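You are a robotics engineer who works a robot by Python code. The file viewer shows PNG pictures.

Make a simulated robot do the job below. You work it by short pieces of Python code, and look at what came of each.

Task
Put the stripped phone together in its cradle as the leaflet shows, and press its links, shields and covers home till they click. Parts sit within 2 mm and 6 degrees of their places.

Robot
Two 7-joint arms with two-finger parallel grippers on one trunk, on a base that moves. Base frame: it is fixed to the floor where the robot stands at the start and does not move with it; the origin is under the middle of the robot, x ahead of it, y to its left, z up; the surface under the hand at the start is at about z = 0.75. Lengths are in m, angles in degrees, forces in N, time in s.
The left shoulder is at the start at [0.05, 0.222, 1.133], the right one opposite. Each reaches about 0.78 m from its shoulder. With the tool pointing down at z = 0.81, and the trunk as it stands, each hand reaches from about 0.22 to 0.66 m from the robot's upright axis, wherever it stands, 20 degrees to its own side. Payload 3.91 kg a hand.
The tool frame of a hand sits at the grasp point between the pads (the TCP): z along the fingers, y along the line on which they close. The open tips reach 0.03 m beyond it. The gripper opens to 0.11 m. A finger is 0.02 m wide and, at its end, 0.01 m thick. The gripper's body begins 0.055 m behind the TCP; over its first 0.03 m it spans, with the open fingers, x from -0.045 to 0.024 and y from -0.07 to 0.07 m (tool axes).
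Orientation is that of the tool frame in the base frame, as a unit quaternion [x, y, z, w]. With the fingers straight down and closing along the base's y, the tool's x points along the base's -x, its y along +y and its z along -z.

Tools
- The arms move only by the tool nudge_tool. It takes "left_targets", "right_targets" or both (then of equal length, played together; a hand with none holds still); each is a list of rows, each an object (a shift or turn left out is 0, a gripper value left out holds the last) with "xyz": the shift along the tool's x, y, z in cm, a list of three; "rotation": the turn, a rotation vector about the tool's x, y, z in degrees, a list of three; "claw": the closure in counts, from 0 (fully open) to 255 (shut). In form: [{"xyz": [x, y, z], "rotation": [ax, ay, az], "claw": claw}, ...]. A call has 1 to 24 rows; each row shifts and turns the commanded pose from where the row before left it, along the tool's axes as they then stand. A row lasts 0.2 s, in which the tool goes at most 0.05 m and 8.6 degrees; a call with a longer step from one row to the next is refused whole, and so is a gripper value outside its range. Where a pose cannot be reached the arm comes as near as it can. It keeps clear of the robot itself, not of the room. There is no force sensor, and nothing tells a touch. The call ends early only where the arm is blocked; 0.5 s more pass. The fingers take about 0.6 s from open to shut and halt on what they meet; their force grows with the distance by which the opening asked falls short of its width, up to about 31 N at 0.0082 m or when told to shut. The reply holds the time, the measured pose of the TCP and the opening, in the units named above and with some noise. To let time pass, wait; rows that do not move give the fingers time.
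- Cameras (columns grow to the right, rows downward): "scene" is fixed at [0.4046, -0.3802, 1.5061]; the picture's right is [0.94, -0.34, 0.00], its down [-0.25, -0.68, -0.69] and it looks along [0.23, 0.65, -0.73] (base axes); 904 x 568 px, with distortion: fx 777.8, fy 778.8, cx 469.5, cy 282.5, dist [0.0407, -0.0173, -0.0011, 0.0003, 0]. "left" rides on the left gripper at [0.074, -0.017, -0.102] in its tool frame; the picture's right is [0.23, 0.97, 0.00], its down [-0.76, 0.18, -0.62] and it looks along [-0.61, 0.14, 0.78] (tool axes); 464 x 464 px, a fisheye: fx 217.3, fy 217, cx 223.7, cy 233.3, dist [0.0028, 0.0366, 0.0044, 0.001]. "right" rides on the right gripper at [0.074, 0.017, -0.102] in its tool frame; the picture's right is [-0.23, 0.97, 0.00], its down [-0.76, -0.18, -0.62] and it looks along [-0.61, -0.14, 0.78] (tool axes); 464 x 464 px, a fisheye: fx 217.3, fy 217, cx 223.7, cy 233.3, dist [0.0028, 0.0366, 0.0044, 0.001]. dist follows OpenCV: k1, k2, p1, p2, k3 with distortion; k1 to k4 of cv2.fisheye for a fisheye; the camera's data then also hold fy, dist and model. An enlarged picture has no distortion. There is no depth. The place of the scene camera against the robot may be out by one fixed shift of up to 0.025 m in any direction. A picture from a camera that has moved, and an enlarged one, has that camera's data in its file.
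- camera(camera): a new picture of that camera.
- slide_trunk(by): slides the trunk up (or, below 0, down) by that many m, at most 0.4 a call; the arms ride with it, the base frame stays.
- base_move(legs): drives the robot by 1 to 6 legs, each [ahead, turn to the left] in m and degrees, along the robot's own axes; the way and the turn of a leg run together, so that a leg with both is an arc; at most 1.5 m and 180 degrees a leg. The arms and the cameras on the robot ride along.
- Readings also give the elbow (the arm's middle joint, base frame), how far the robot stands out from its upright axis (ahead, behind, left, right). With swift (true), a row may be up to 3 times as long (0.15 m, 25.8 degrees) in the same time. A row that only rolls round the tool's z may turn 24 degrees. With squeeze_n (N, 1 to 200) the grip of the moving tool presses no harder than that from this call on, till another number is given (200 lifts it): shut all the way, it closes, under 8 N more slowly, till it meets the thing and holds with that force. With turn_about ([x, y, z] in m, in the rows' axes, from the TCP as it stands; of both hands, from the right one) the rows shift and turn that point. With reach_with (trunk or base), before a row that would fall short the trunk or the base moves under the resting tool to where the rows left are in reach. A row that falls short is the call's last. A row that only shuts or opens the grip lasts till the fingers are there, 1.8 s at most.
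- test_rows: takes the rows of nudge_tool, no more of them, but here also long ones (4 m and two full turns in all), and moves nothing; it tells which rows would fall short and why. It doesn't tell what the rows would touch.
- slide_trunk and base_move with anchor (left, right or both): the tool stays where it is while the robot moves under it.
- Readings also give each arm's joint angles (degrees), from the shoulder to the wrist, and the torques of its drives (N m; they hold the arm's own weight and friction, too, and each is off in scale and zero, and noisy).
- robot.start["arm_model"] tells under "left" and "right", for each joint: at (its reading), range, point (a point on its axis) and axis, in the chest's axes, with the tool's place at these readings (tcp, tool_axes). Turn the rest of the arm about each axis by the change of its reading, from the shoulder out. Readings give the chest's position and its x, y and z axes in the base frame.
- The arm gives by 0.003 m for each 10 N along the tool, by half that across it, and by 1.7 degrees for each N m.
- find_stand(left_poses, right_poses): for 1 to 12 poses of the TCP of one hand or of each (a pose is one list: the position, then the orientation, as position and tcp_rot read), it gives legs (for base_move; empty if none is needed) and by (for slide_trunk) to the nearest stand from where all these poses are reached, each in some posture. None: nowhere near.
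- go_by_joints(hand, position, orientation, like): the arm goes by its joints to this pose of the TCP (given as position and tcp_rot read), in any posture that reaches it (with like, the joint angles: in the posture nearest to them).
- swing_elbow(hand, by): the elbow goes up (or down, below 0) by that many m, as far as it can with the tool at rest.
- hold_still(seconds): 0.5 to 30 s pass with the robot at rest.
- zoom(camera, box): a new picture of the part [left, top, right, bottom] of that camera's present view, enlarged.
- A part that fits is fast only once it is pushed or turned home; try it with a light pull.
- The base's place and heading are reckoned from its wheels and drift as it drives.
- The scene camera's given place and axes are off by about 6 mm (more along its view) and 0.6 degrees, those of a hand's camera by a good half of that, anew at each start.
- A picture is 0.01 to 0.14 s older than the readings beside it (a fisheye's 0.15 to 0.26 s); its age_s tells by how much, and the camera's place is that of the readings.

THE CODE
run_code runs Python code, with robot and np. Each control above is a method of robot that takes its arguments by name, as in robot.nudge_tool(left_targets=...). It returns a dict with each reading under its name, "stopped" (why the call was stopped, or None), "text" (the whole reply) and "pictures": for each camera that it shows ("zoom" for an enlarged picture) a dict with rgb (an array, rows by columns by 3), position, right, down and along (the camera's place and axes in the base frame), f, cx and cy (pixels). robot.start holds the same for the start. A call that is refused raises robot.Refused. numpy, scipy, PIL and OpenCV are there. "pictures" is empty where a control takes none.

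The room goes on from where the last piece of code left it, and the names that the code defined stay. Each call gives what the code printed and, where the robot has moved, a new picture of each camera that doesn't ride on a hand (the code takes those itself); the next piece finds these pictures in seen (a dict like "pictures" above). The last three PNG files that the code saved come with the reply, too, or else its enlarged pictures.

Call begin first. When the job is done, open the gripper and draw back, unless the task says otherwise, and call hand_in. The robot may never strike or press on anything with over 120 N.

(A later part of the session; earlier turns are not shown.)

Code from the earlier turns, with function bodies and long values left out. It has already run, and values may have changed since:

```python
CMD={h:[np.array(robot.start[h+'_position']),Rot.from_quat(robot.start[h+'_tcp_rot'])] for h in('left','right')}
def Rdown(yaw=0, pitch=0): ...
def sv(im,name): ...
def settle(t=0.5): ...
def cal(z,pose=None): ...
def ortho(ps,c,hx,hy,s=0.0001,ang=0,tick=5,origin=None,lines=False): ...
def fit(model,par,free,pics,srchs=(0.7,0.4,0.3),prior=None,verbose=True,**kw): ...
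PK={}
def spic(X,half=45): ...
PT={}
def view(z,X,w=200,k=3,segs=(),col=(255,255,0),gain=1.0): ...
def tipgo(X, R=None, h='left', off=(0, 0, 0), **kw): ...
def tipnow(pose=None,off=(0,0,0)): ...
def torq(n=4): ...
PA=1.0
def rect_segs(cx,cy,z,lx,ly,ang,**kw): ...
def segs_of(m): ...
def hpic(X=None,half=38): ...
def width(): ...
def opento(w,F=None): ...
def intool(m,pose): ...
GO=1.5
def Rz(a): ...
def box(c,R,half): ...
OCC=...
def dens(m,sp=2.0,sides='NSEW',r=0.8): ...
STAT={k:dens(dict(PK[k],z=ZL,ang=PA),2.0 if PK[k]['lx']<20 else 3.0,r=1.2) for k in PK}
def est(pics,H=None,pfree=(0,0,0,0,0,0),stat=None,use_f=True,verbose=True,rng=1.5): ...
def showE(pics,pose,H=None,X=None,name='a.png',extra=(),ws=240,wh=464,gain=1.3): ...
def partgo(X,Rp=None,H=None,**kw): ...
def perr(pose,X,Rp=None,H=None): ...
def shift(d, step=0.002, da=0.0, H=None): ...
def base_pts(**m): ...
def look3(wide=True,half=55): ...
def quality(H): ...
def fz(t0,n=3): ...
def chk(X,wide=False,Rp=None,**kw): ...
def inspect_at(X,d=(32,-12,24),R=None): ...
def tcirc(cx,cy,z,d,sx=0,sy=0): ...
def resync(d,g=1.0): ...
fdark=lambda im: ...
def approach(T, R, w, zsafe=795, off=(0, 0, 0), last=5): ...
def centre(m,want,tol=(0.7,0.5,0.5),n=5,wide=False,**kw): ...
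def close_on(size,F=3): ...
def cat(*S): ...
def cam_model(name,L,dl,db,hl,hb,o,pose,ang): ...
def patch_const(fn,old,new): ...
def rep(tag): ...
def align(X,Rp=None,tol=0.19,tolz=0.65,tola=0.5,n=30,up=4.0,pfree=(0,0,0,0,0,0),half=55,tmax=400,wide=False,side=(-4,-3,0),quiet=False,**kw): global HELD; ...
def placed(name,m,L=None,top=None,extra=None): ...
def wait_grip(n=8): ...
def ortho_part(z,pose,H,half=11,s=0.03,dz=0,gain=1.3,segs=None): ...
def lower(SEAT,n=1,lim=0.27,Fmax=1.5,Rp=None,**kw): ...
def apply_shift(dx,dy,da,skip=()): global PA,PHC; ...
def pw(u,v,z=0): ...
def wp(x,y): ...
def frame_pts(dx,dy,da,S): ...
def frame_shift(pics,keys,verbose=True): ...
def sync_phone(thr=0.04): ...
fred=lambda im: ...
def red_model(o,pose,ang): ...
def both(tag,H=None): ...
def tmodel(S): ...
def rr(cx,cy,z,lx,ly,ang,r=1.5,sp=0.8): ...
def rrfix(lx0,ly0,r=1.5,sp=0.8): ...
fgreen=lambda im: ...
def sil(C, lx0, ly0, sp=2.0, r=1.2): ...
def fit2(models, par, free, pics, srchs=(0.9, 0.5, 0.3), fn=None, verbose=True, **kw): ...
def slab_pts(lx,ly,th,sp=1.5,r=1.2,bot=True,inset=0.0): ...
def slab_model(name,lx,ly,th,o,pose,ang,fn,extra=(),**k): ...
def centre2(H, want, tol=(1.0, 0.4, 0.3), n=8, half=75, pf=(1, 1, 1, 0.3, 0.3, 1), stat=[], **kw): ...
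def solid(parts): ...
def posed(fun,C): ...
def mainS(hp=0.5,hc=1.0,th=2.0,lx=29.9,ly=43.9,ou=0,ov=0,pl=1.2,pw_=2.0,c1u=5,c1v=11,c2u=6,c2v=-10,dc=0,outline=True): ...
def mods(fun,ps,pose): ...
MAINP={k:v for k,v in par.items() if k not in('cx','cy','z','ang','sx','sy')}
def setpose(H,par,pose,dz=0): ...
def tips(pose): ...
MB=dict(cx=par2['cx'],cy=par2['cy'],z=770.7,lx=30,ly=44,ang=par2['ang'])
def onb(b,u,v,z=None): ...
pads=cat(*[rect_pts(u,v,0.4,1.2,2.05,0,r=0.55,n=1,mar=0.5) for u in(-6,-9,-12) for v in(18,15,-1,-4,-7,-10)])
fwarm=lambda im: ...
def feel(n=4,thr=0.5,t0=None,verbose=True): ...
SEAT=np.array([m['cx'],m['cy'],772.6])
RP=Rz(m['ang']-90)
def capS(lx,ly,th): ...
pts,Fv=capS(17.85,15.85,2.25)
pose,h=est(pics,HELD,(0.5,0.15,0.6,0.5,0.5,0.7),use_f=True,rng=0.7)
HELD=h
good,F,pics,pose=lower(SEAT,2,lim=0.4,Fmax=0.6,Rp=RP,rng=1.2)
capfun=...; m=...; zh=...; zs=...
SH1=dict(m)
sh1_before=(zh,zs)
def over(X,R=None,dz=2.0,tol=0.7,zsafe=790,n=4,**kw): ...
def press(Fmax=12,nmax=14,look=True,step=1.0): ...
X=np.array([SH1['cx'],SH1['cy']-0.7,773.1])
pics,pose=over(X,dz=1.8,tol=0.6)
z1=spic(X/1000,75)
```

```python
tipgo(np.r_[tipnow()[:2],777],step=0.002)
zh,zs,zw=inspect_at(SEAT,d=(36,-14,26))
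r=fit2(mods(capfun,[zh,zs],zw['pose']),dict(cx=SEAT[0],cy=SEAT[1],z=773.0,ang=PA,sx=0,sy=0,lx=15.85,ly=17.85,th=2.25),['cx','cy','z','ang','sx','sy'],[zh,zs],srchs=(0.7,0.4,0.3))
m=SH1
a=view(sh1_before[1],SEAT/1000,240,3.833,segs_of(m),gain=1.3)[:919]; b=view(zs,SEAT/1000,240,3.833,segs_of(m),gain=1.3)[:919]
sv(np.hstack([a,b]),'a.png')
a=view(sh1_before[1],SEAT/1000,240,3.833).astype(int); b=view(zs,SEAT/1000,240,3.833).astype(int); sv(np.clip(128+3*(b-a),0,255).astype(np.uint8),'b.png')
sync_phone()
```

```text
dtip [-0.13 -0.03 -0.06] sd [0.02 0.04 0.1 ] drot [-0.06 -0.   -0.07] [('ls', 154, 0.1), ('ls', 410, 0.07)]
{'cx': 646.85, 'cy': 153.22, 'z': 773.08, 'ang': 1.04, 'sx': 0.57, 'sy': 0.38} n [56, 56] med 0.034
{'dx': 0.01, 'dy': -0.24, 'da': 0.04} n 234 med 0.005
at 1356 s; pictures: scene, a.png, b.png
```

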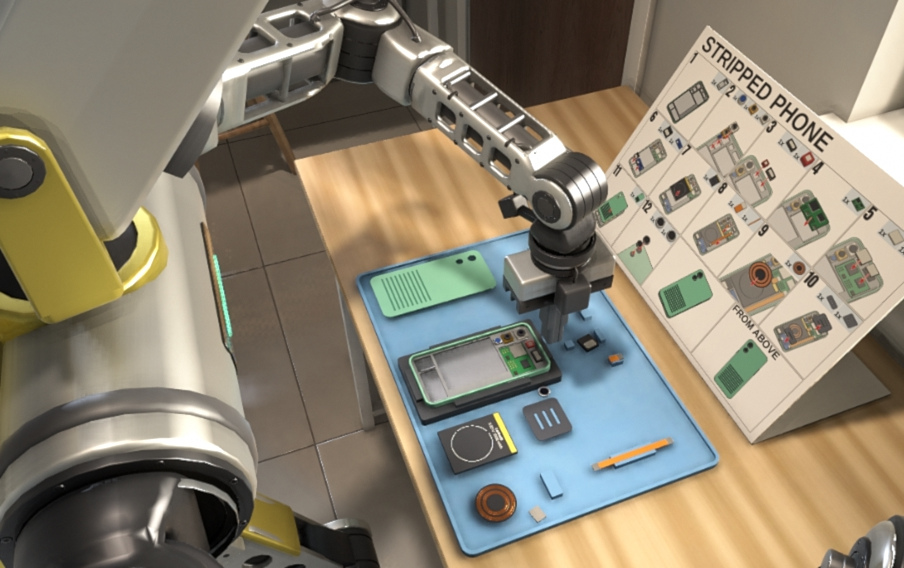

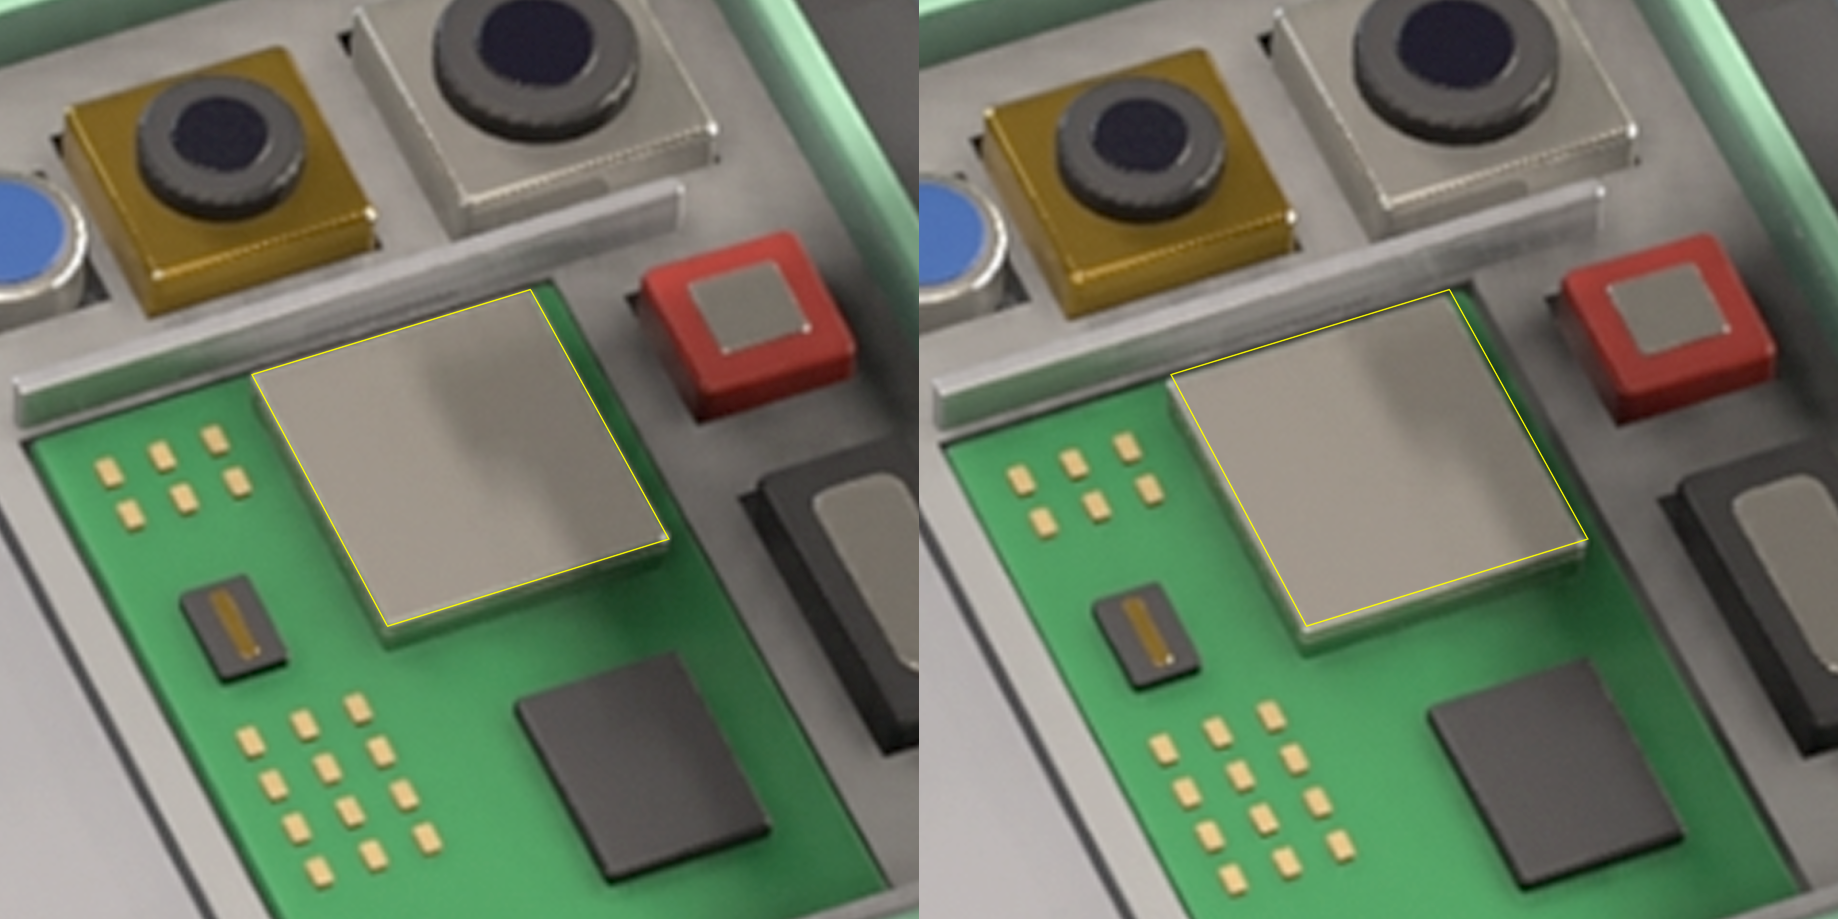

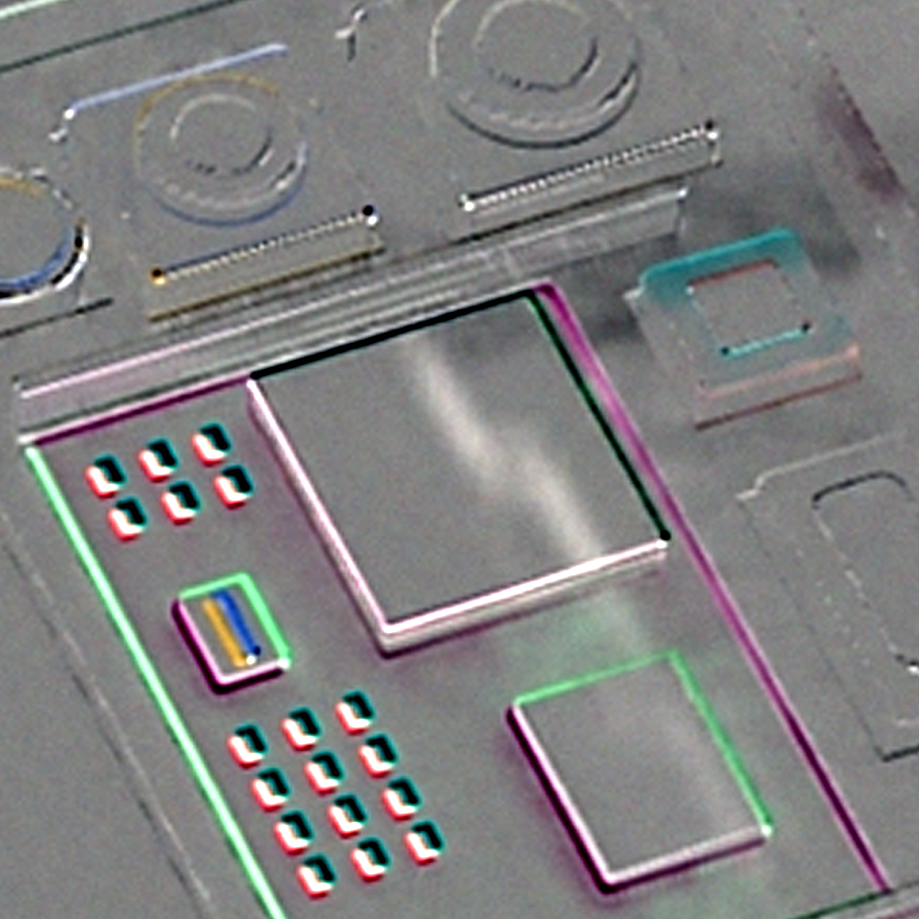

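```python
def padfun(**k):
    q=dict(MAINP); S=[(u,v,0,q['hp'],q['pl'],q['pw_'],1,(1,2),0.55) for u in(-6,-9,-12) for v in(18,15,-1,-4,-7,-10)]
    return solid(S)
def mods0(fun,ps): return [posed(fun,cal(z)['position']) for z in ps]
def relfit(zh,zs):
    b=fit2(mods0(padfun,[zh,zs]),dict(cx=642.2,cy=142.3,z=771.15,ang=PA,sx=0,sy=0),['cx','cy','z','ang'],[zh,zs],srchs=(0.6,0.4,0.3),fn=fgreen,tl=0.2)
    r=fit2(mods0(capfun,[zh,zs]),dict(cx=647.1,cy=153.4,z=773.0,ang=PA,sx=0,sy=0,lx=15.85,ly=17.85,th=2.25),['cx','cy','z','ang'],[zh,zs],srchs=(0.7,0.4,0.3))
    print('  rel',Rz(-b['ang']).apply([r['cx']-b['cx'],r['cy']-b['cy'],r['z']-b['z']]).round(2),round(r['ang']-b['ang'],2)); return b,r
relfit(*sh1_before); b,r=relfit(zh,zs); print(PK['main'])
```

```text
{'cx': 642.52, 'cy': 142.42, 'z': 771.2, 'ang': 0.8} n [108, 108] med 0.024
{'cx': 647.17, 'cy': 153.57, 'z': 773.08, 'ang': 0.96} n [56, 56] med 0.029
  rel [ 4.81 11.09  1.88] 0.16
{'cx': 642.05, 'cy': 142.15, 'z': 771.16, 'ang': 0.97} n [108, 108] med 0.025
{'cx': 646.86, 'cy': 153.24, 'z': 773.07, 'ang': 1.12} n [56, 56] med 0.039
  rel [ 5.   11.01  1.92] 0.15
{'cx': np.float64(642.3363805720212), 'cy': np.float64(142.10610851761984), 'z': 770.7, 'lx': np.float64(30.506633438290507), 'ly': np.float64(44.46155957460951), 'ang': np.float64(0.9835869307168521)}
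at 1356 s; pictures: none, as the robot has not moved
```

```python
def setboard(b):
    global MB
    MB=PK['MB']=dict(cx=b['cx'],cy=b['cy'],z=770.7,lx=30,ly=44,ang=b['ang'])
    PK['c1']=dict(onb(MB,5,11,771.85),lx=13,ly=15); PK['c2']=dict(onb(MB,6,-10,771.85),lx=9,ly=12)
    STAT['mpads']=tmodel(pads)(MB['cx'],MB['cy'],MB['z'],MB['ang'])
setboard(b)
s=PT['sh2']; S0=np.array([s['cx'],s['cy'],s['z']])
tipgo(np.r_[tipnow()[:2],805]); tipgo(S0+[30,-14,50],Rdown(-89)); tipgo(S0+[30,-14,26],step=0.01); settle()
zh=hpic(S0/1000,45); zw=hpic((S0+[0,70,0])/1000,130); pose,_=est([zh,zw],None); zs=spic(S0/1000,75)
P,N,T=dens(dict(cx=0,cy=0,z=0,lx=11.85,ly=14.85,ang=0),1.0,r=1.0)
r=fit(tmodel((P,-N,T)),dict(cx=s['cx'],cy=s['cy'],z=755.8,ang=16),['cx','cy','z','ang'],[zh,zs],fn=fwarm); s=PT['sh2']=dict(r,lx=11.85,ly=14.85)
sv(np.hstack([view(zh,S0/1000,460,2,segs_of(s),gain=1.3),view(zs,S0/1000,400,2.3,segs_of(s),gain=1.3)[:919].repeat(1,0)[np.r_[0:919,918]]]),'a.png')
sv(np.hstack([ortho(zh,S0/1000,0.026,0.026,0.00006),ortho(zs,S0/1000,0.026,0.026,0.00006)]),'b.png')
```

```text
dtip [0.28 0.15 0.73] sd [0.09 0.12 0.39] drot [ 0.01 -0.   -0.04] [('ls', 26, 0.02), ('ls', 13, 0.07)]
{'cx': 589.21, 'cy': -40.65, 'z': 756.31, 'ang': 16.3} n 62 med 0.031
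at 1359 s; pictures: scene, a.png, b.png
```

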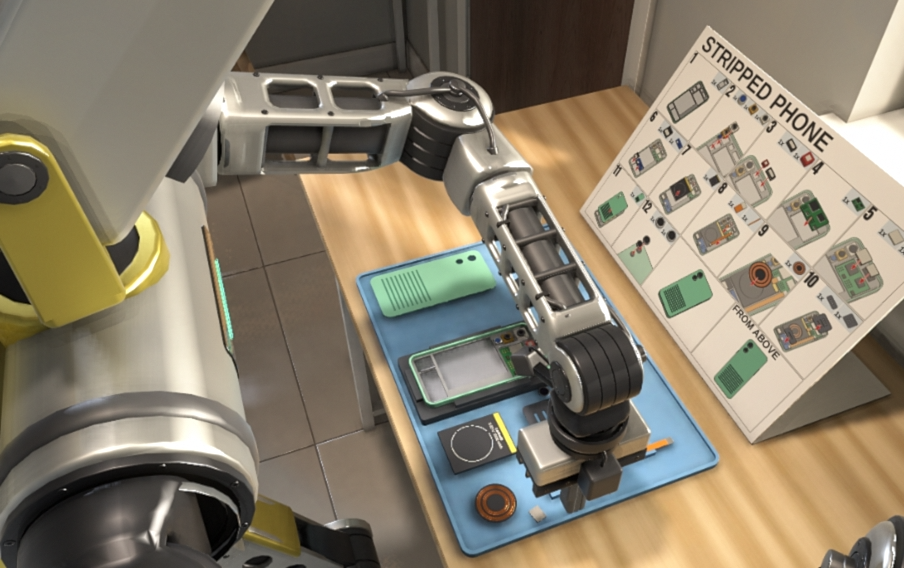

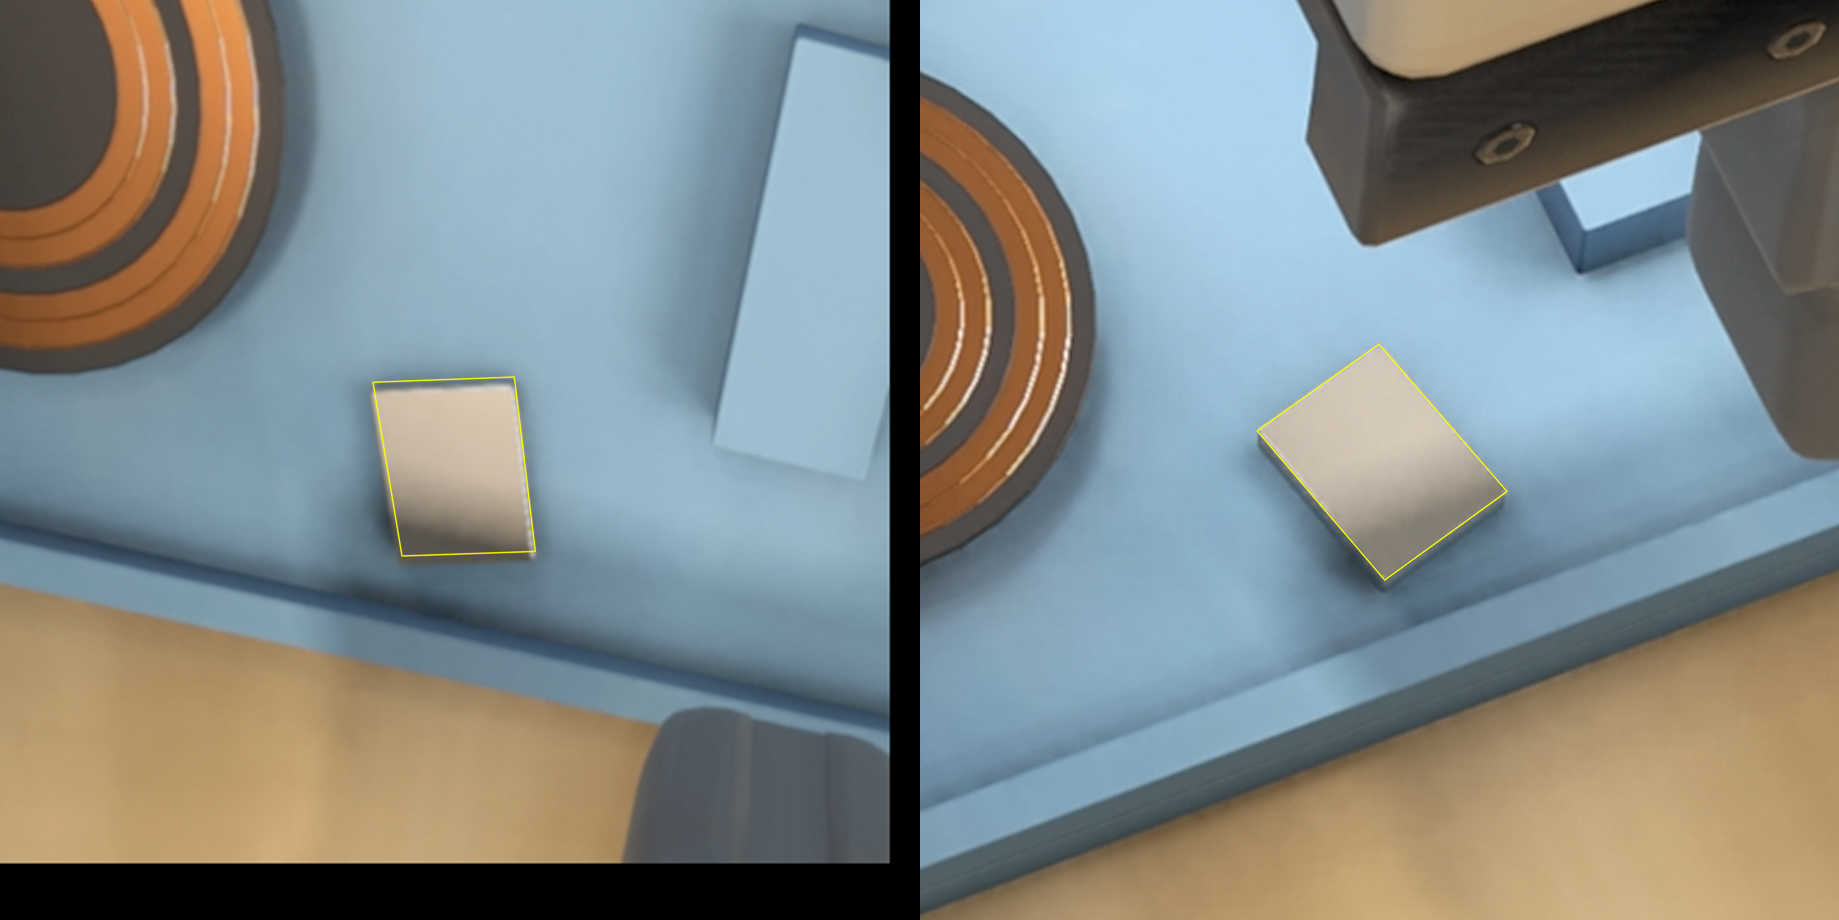

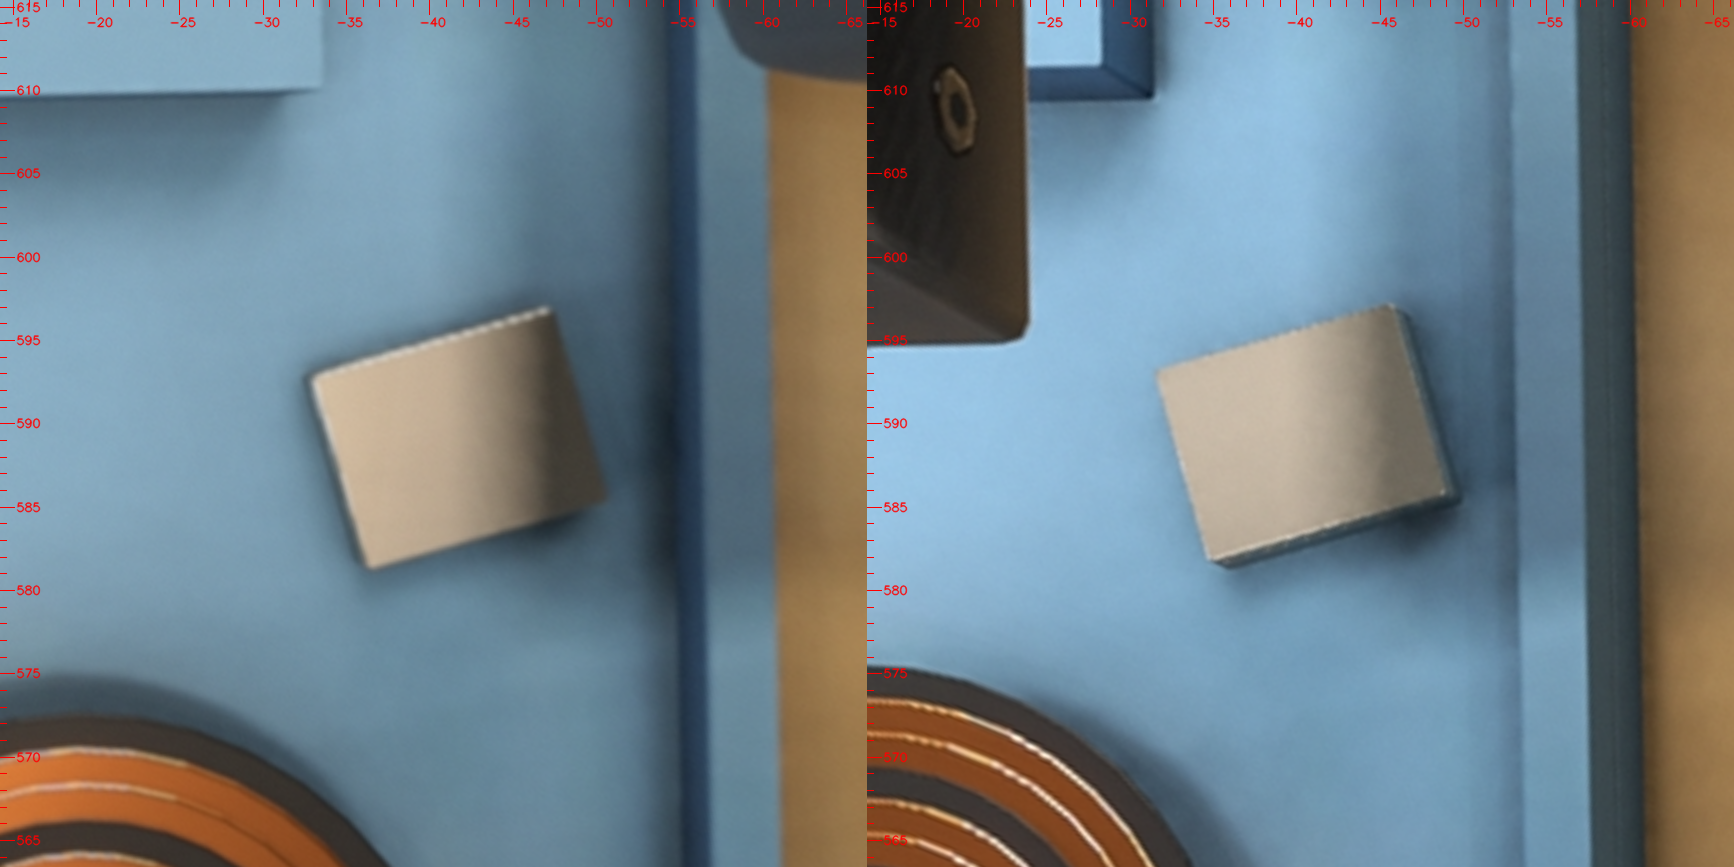

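```python
S0=np.array([s['cx'],s['cy'],s['z']])
STAT['part']=tmodel(dens(dict(cx=0,cy=0,z=0,lx=11.85,ly=14.85,ang=0),1.0,r=1.0))(s['cx'],s['cy'],s['z'],s['ang'])
R=Rdown(s['ang']-90-1.5)
approach(S0+[0,0,7.0],R,15.0,zsafe=782,off=(-2.0,0,0))
pics,pose,o=centre(s,(-2.0,0,7.0),tol=(0.55,0.45,1.0),wide=True,n=6)
def clear(pose):
    w=width()+GO; C=np.array([tipnow(pose,(a*10.3,sg*(w/2+10),0)) for a in np.linspace(-1,1,9) for sg in(-1,1)])
    print('rim',(C[:,1].min()+54.7).round(2),'coil',(np.hypot(C[:,0]-552,C[:,1]+16.7).min()-22).round(2))
clear(pose); showE(pics[:2],pose,None,ws=400,extra=[s])
```

```text
dtip [-0.13  0.23  0.28] sd [0.04 0.05 0.12] drot [-0.02  0.01  0.02] [('ls', 44, 0.01), ('sf', 7, 0.05), ('ls', 44, 0.1)]
0 in tool [-2.27  0.04  7.25]
rim 1.64 coil 1.26
at 1366 s; pictures: scene, a.png
```

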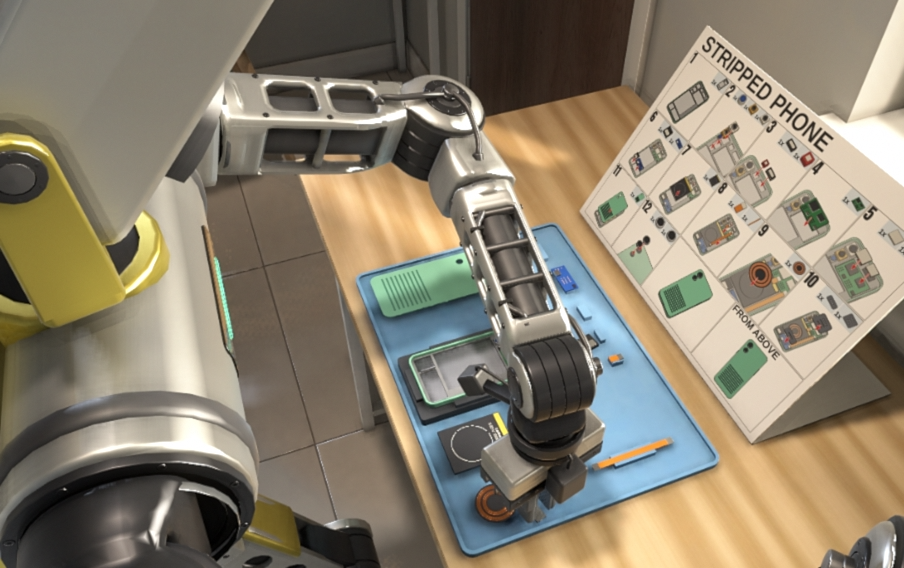

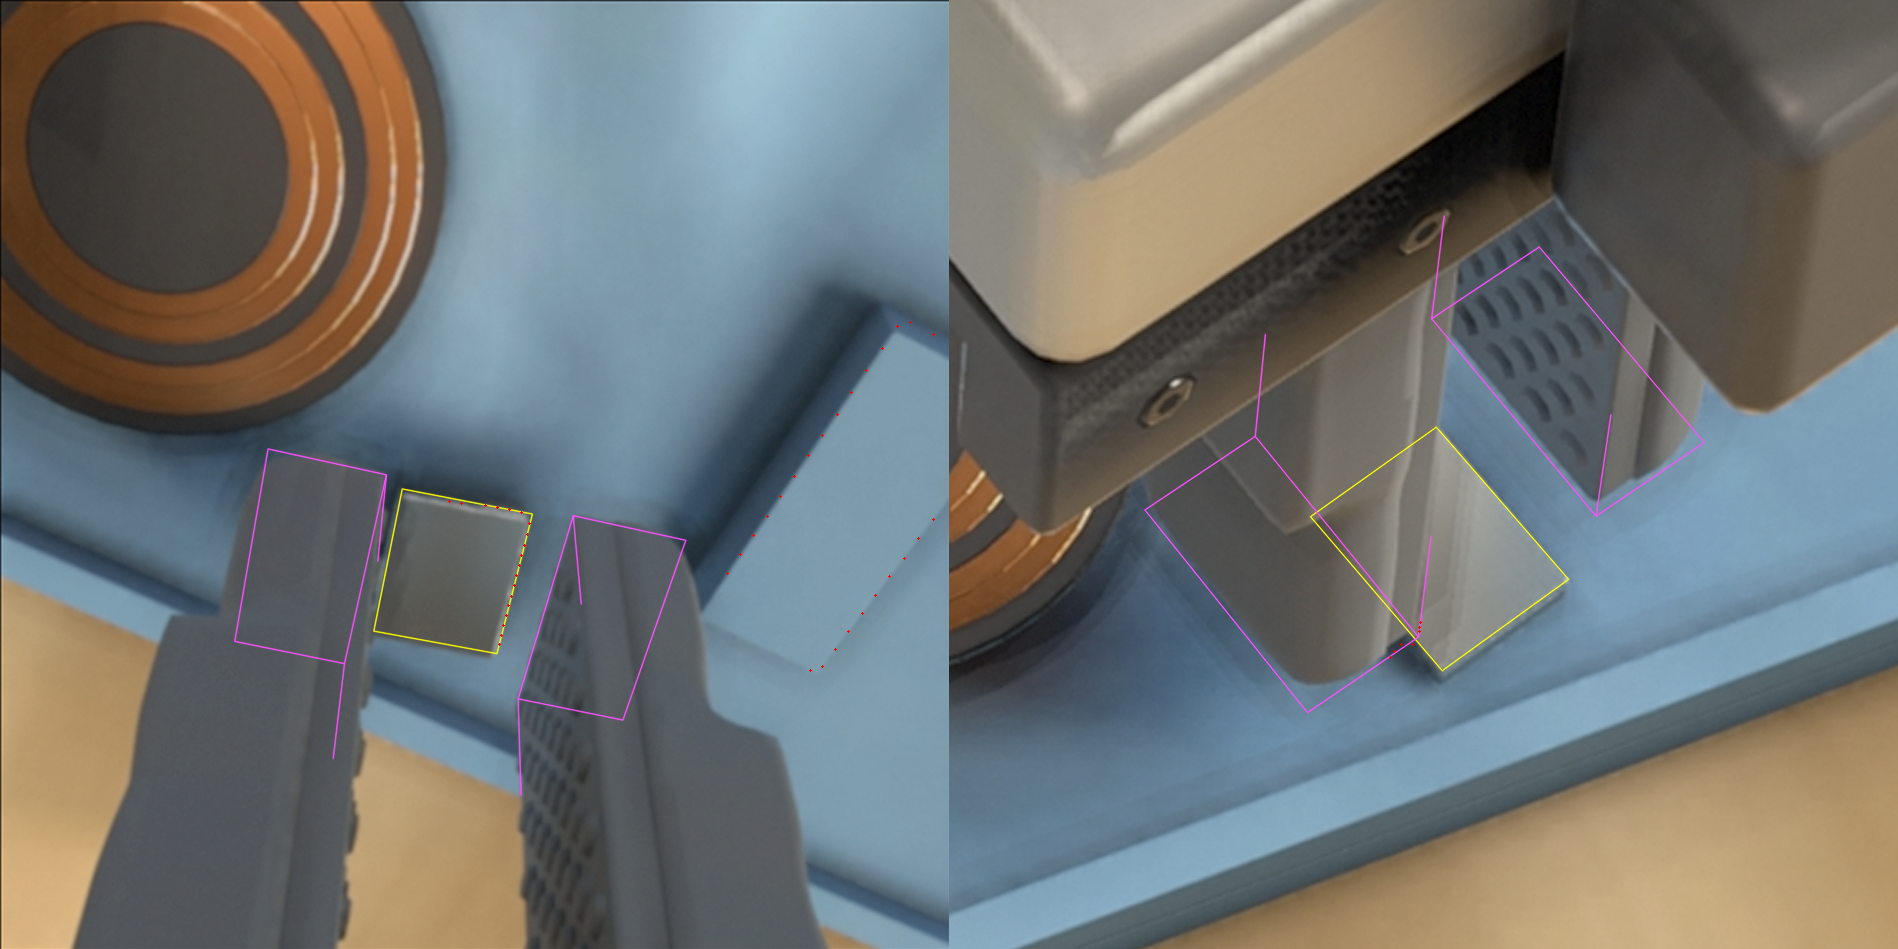

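```python
t0,_=torq(4)
for i in range(6):
    shift([0,0,-1.0]); F=fz(t0,2)
    if F[2]>0.7: break
print(i,F.round(1),tipnow())
pics=look3(False); pose,_=est(pics,None,use_f=False); print(tipnow(pose),intool(s,pose)); clear(pose)
if F[2]<0.7:
    F,t0=feel(5,t0=t0)
pics=look3(False); pose,_=est(pics,None,use_f=False); print(tipnow(pose),intool(s,pose))
showE(pics[:2],pose,None,ws=400,extra=[s])
```

```text
5 [0.2 0.2 0. ] [588.72 -38.7  757.29]
  dtip [ 0.05 -0.18  0.23] sd [0.1  0.13 0.25] drot [ 0.03 -0.   -0.01] [('ls', 49, 0.03)]
[588.77 -38.88 757.52] [-1.83 -0.02  1.2 ]
rim 1.24 coil 1.67
F [0.1 0.1 0.1] cmd z 756.29
F [ 0.1  0.1 -0.1] cmd z 755.29
F [ 0.2  0.1 -0. ] cmd z 754.29
F [0.6 0.2 2.1] cmd z 753.29
  dtip [ 0.2  -0.23  0.78] sd [0.12 0.17 0.3 ] drot [ 0.04 -0.02 -0.02] [('ls', 47, 0.03)]
[588.92 -38.93 754.07] [-1.75 -0.16 -2.24]
at 1387 s; pictures: scene, a.png
```

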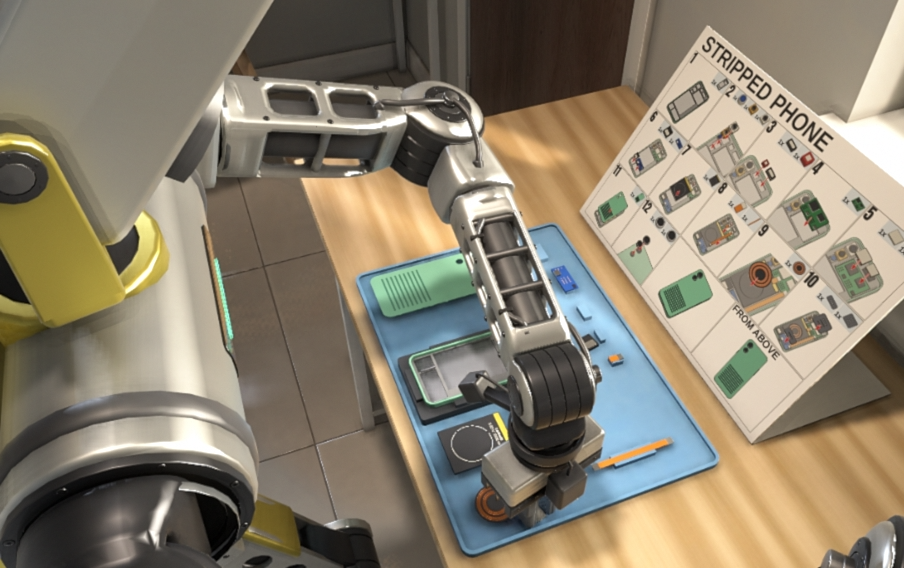

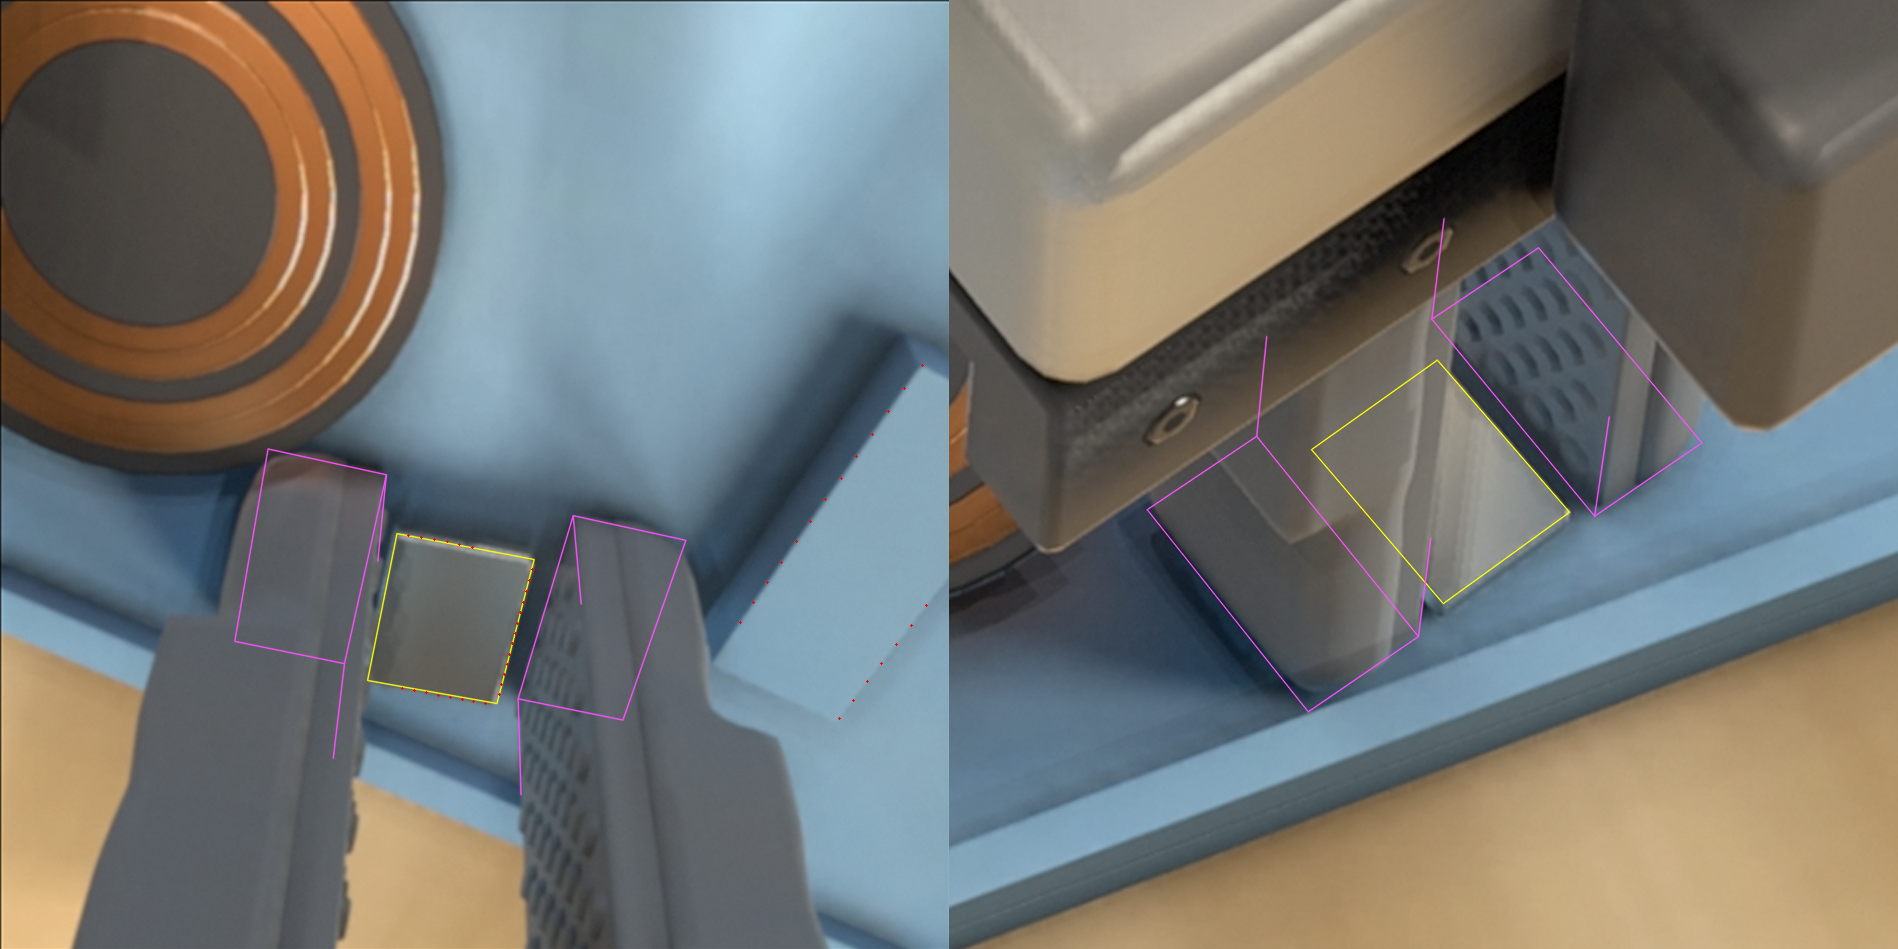

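```python
shift([0,0,1.0]); shift([0,0,1.0]); settle(); STAT.pop('part')
print(opento(12-3.2,2),opento(12-7,3))
assert width()>10.5
shift([0,0,9],0.001); tipgo(np.r_[tipnow()[:2],800],step=0.01); print(width())
pts,Fv=capS(14.85,11.85,2.25)
HELD=dict(name='sh2',R=Rdown(0).inv(),fn=None,pts=pts,face=Fv,t=np.array([-1.8,0,-1.3]),segs=rect_segs(0,0,0,14.85,11.85,0)+rect_segs(0,0,-2.25,14.85,11.85,0),boxes=[([0,0,-1.1],[7.5,6,1.1])],h=2.3)
m=PK['c2']; SEAT=np.array([m['cx'],m['cy'],773.1]); RP=Rz(m['ang']-90)
partgo(SEAT+[0,0,28],RP,step=0.02); partgo(SEAT+[0,0,5],RP,step=0.004); settle(); print(width())
pics=look3(True,55); pose,h=est(pics,HELD,(0.6,0.2,0.7,0.7,0.7,0.7),use_f=True); print(perr(pose,SEAT,RP,h),tipnow(pose),quality(h))
showE(pics[:2],pose,h,ws=200,wh=260)
```

```text
11.799999999999999 11.799999999999999
11.799999999999999
11.799999999999999
  dtip [0.02 0.05 0.03] sd [0.02 0.02 0.05] drot [ 0.13 -0.06  0.19] [('ls', 146, 0.08), ('lp', 39, 0.03), ('sf', 11, 0.07), ('sp', 23, 0.02), ('ls', 341, 0.07), ('lp', 37, 0.08)]
  part in tool [-2.74  0.3  -1.96] dR [-0.    1.55 -0.14] sd [0.03 0.04 0.06 0.51 0.37 0.31]
(array([ 0.38, -0.87,  5.72]), array([ 1.7 , -0.03,  0.36])) [648.25 134.12 776.87] {'ls': 341, 'lp': 39, 'sf': 11, 'sp': 23}
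at 1401 s; pictures: scene, a.png
```

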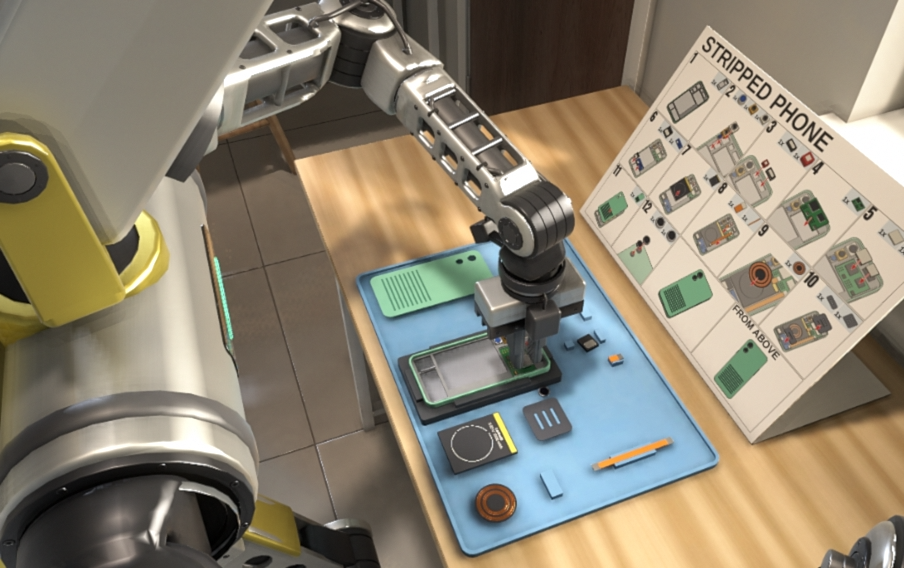

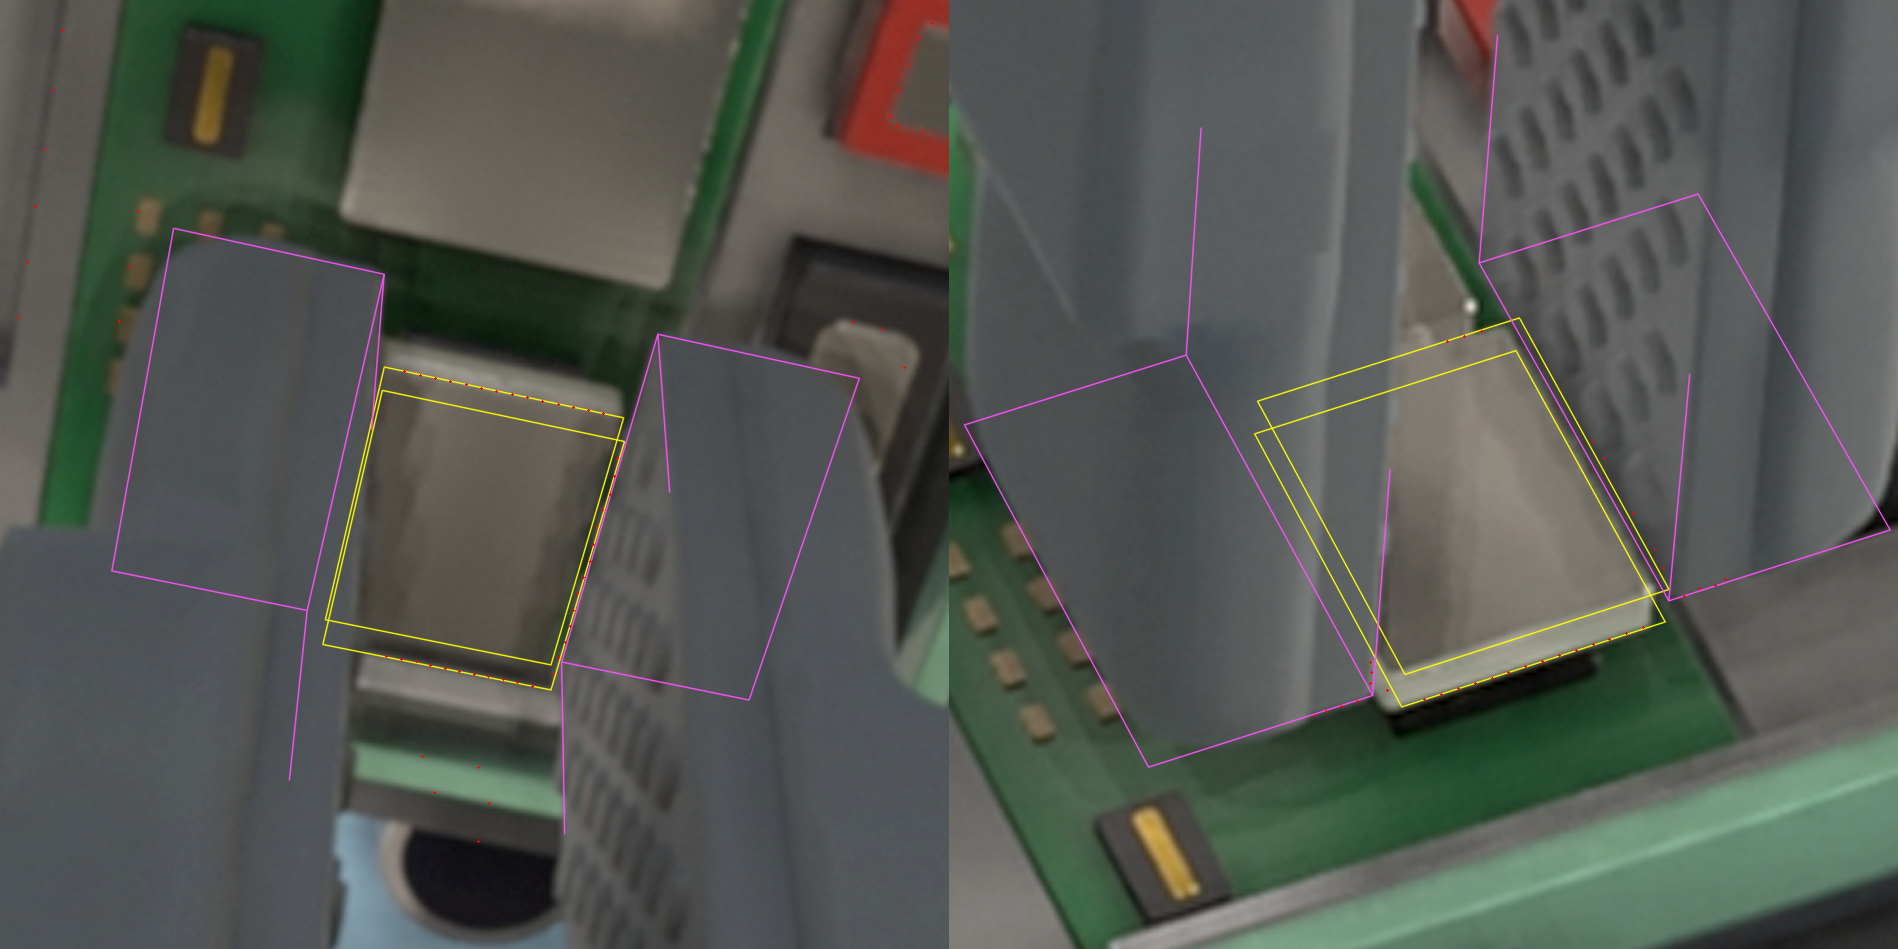

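```python
HELD['t']=np.array([-1.9,-0.05,-1.25])
pose,h=est(pics,HELD,(0.4,0.1,0.4,0.5,0.5,0.5),use_f=True,rng=0.4); print(perr(pose,SEAT,RP,h),tipnow(pose),quality(h))
showE(pics[:2],pose,h,ws=200,wh=260)
```

```text
dtip [0.02 0.05 0.01] sd [0.02 0.02 0.05] drot [ 0.14 -0.04  0.19] [('ls', 146, 0.08), ('lp', 38, 0.13), ('sf', 12, 0.08), ('sp', 27, 0.03), ('ls', 342, 0.07), ('lp', 26, 0.04)]
  part in tool [-2.03  0.01 -0.86] dR [-0.21 -0.25 -0.2 ] sd [0.03 0.04 0.06 0.43 0.39 0.29]
(array([ 0.08, -0.16,  4.6 ]), array([-0.08, -0.26,  0.42])) [648.25 134.11 776.85] {'ls': 342, 'lp': 38, 'sf': 12, 'sp': 27}
at 1401 s; pictures: a.png
```

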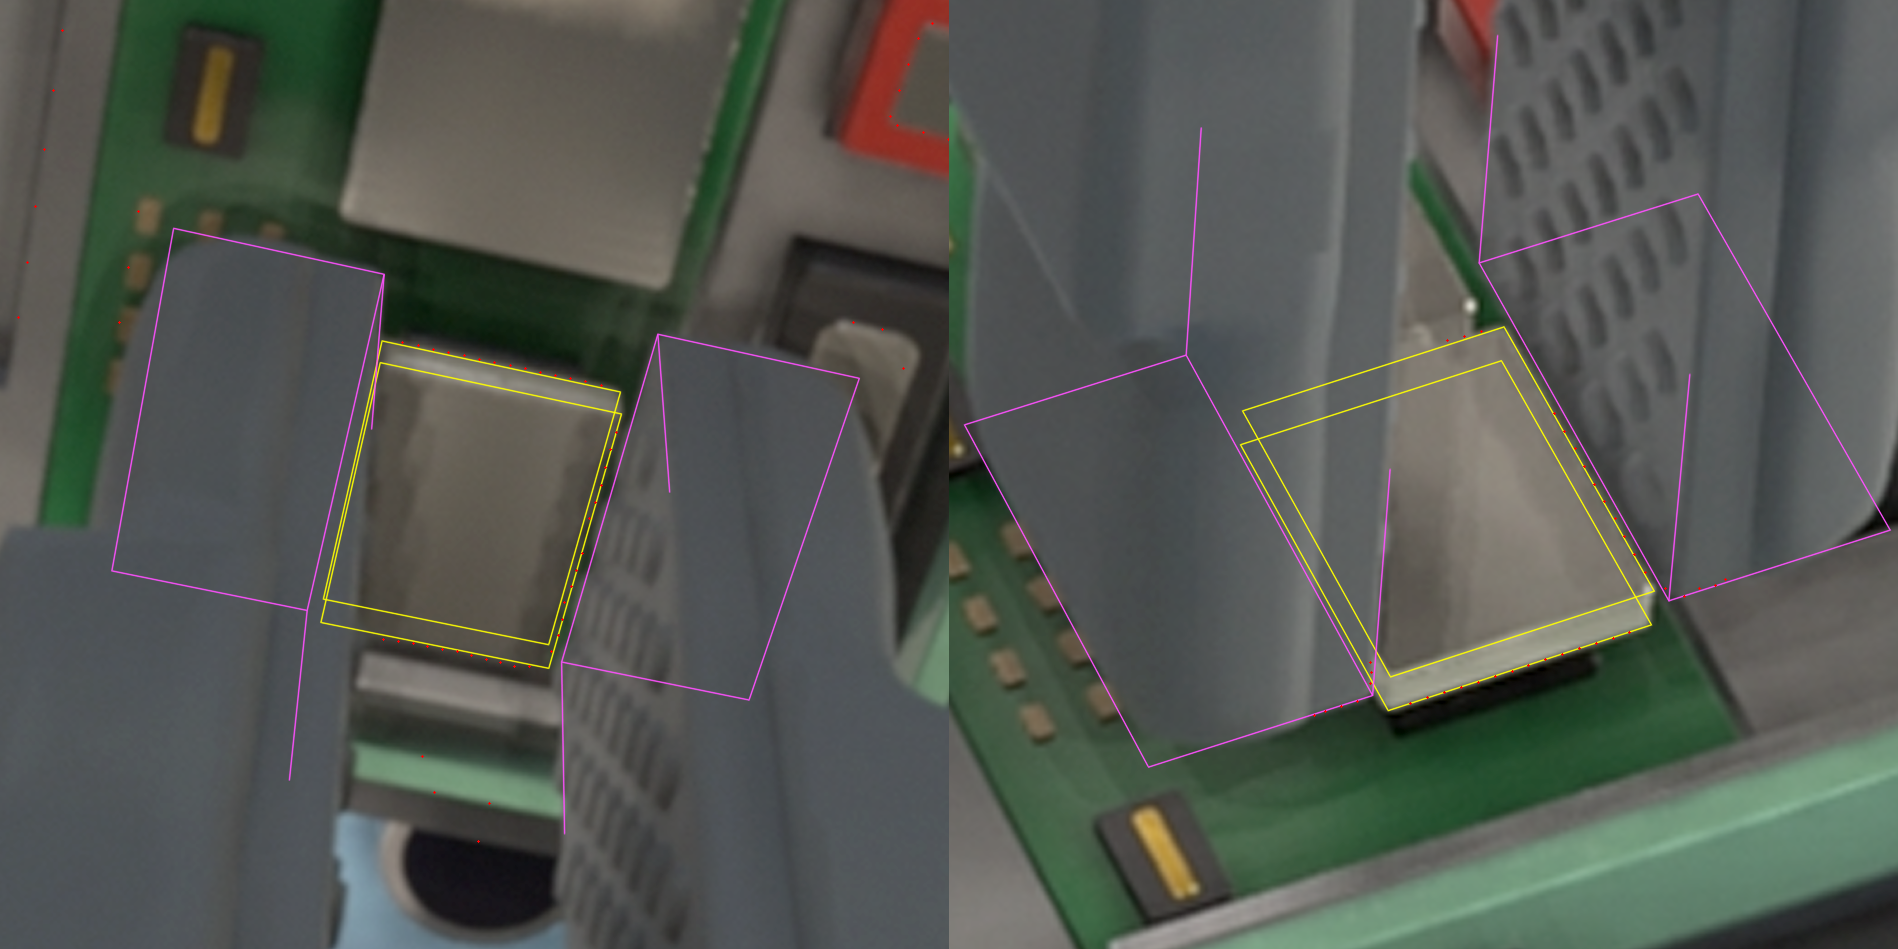

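```python
HELD=h
good,F,pics,pose=lower(SEAT,3,lim=0.45,Fmax=0.6,Rp=RP,rng=0.6); print(good,tips(pose))
def relfit2(zh,zs):
    b=fit2(mods0(padfun,[zh,zs]),dict(cx=MB['cx'],cy=MB['cy'],z=771.15,ang=PA,sx=0,sy=0),['cx','cy','z','ang'],[zh,zs],srchs=(0.6,0.4,0.3),fn=fgreen,tl=0.2)
    o=[]
    for k,lx,ly in(('c1',15.85,17.85),('c2',11.85,14.85)):
        r=fit2(mods0(capfun,[zh,zs]),dict(cx=PK[k]['cx'],cy=PK[k]['cy'],z=773.0,ang=PA,sx=0,sy=0,lx=lx,ly=ly,th=2.25),['cx','cy','z','ang'],[zh,zs],srchs=(0.7,0.4,0.3)); o.append(r)
        print('  rel',k,Rz(-b['ang']).apply([r['cx']-b['cx'],r['cy']-b['cy'],r['z']-b['z']]).round(2),round(r['ang']-b['ang'],2))
    return b,o
def boardlook():
    Xb=np.array([MB['cx'],MB['cy'],772.0]); zh,zs,zw=inspect_at(Xb,d=(42,-14,28)); zh=hpic(Xb/1000,55); zh['pose']=zw['pose']; b,o=relfit2(zh,zs)
    S=[q for m in o for q in segs_of(m)]
    sv(np.hstack([view(zh,Xb/1000,400,2.3,S,gain=1.3),view(zs,Xb/1000,320,2.875,S,gain=1.3)[:919]]),'a.png'); return b,o,(zh,zs)
if good:
    print(opento(15.6,3)); shift([0,0,2.0]); tipgo(np.r_[tipnow()[:2],795],step=0.005); opento(0,10)
    b,o,sh2_before=boardlook()
```

```text
err [ 0.12 -0.16  3.79] [-0.12 -0.27  0.31]
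F [-0.1  0.   0.2]
err [ 0.1  -0.19  2.85] [-0.12 -0.29  0.29]
F [-0.   0.1  0.1]
err [ 0.1  -0.19  1.88] [-0.12 -0.3   0.28]
F [-0.1  0.   0.1]
True [774.07 774.11]
15.8
  dtip [-0.41 -0.77 -0.61] sd [0.02 0.04 0.08] drot [0.03 0.11 0.1 ] [('ls', 182, 0.09), ('ls', 472, 0.07)]
{'cx': 642.08, 'cy': 142.15, 'z': 771.12, 'ang': 1.0} n [107, 108] med 0.026
{'cx': 646.87, 'cy': 153.2, 'z': 773.14, 'ang': 1.28} n [56, 56] med 0.047
  rel c1 [ 4.99 10.96  2.01] 0.27
{'cx': 648.32, 'cy': 132.25, 'z': 773.04, 'ang': 1.23} n [55, 56] med 0.052
  rel c2 [  6.07 -10.01   1.92] 0.22
at 1417 s; pictures: scene, a.png
```

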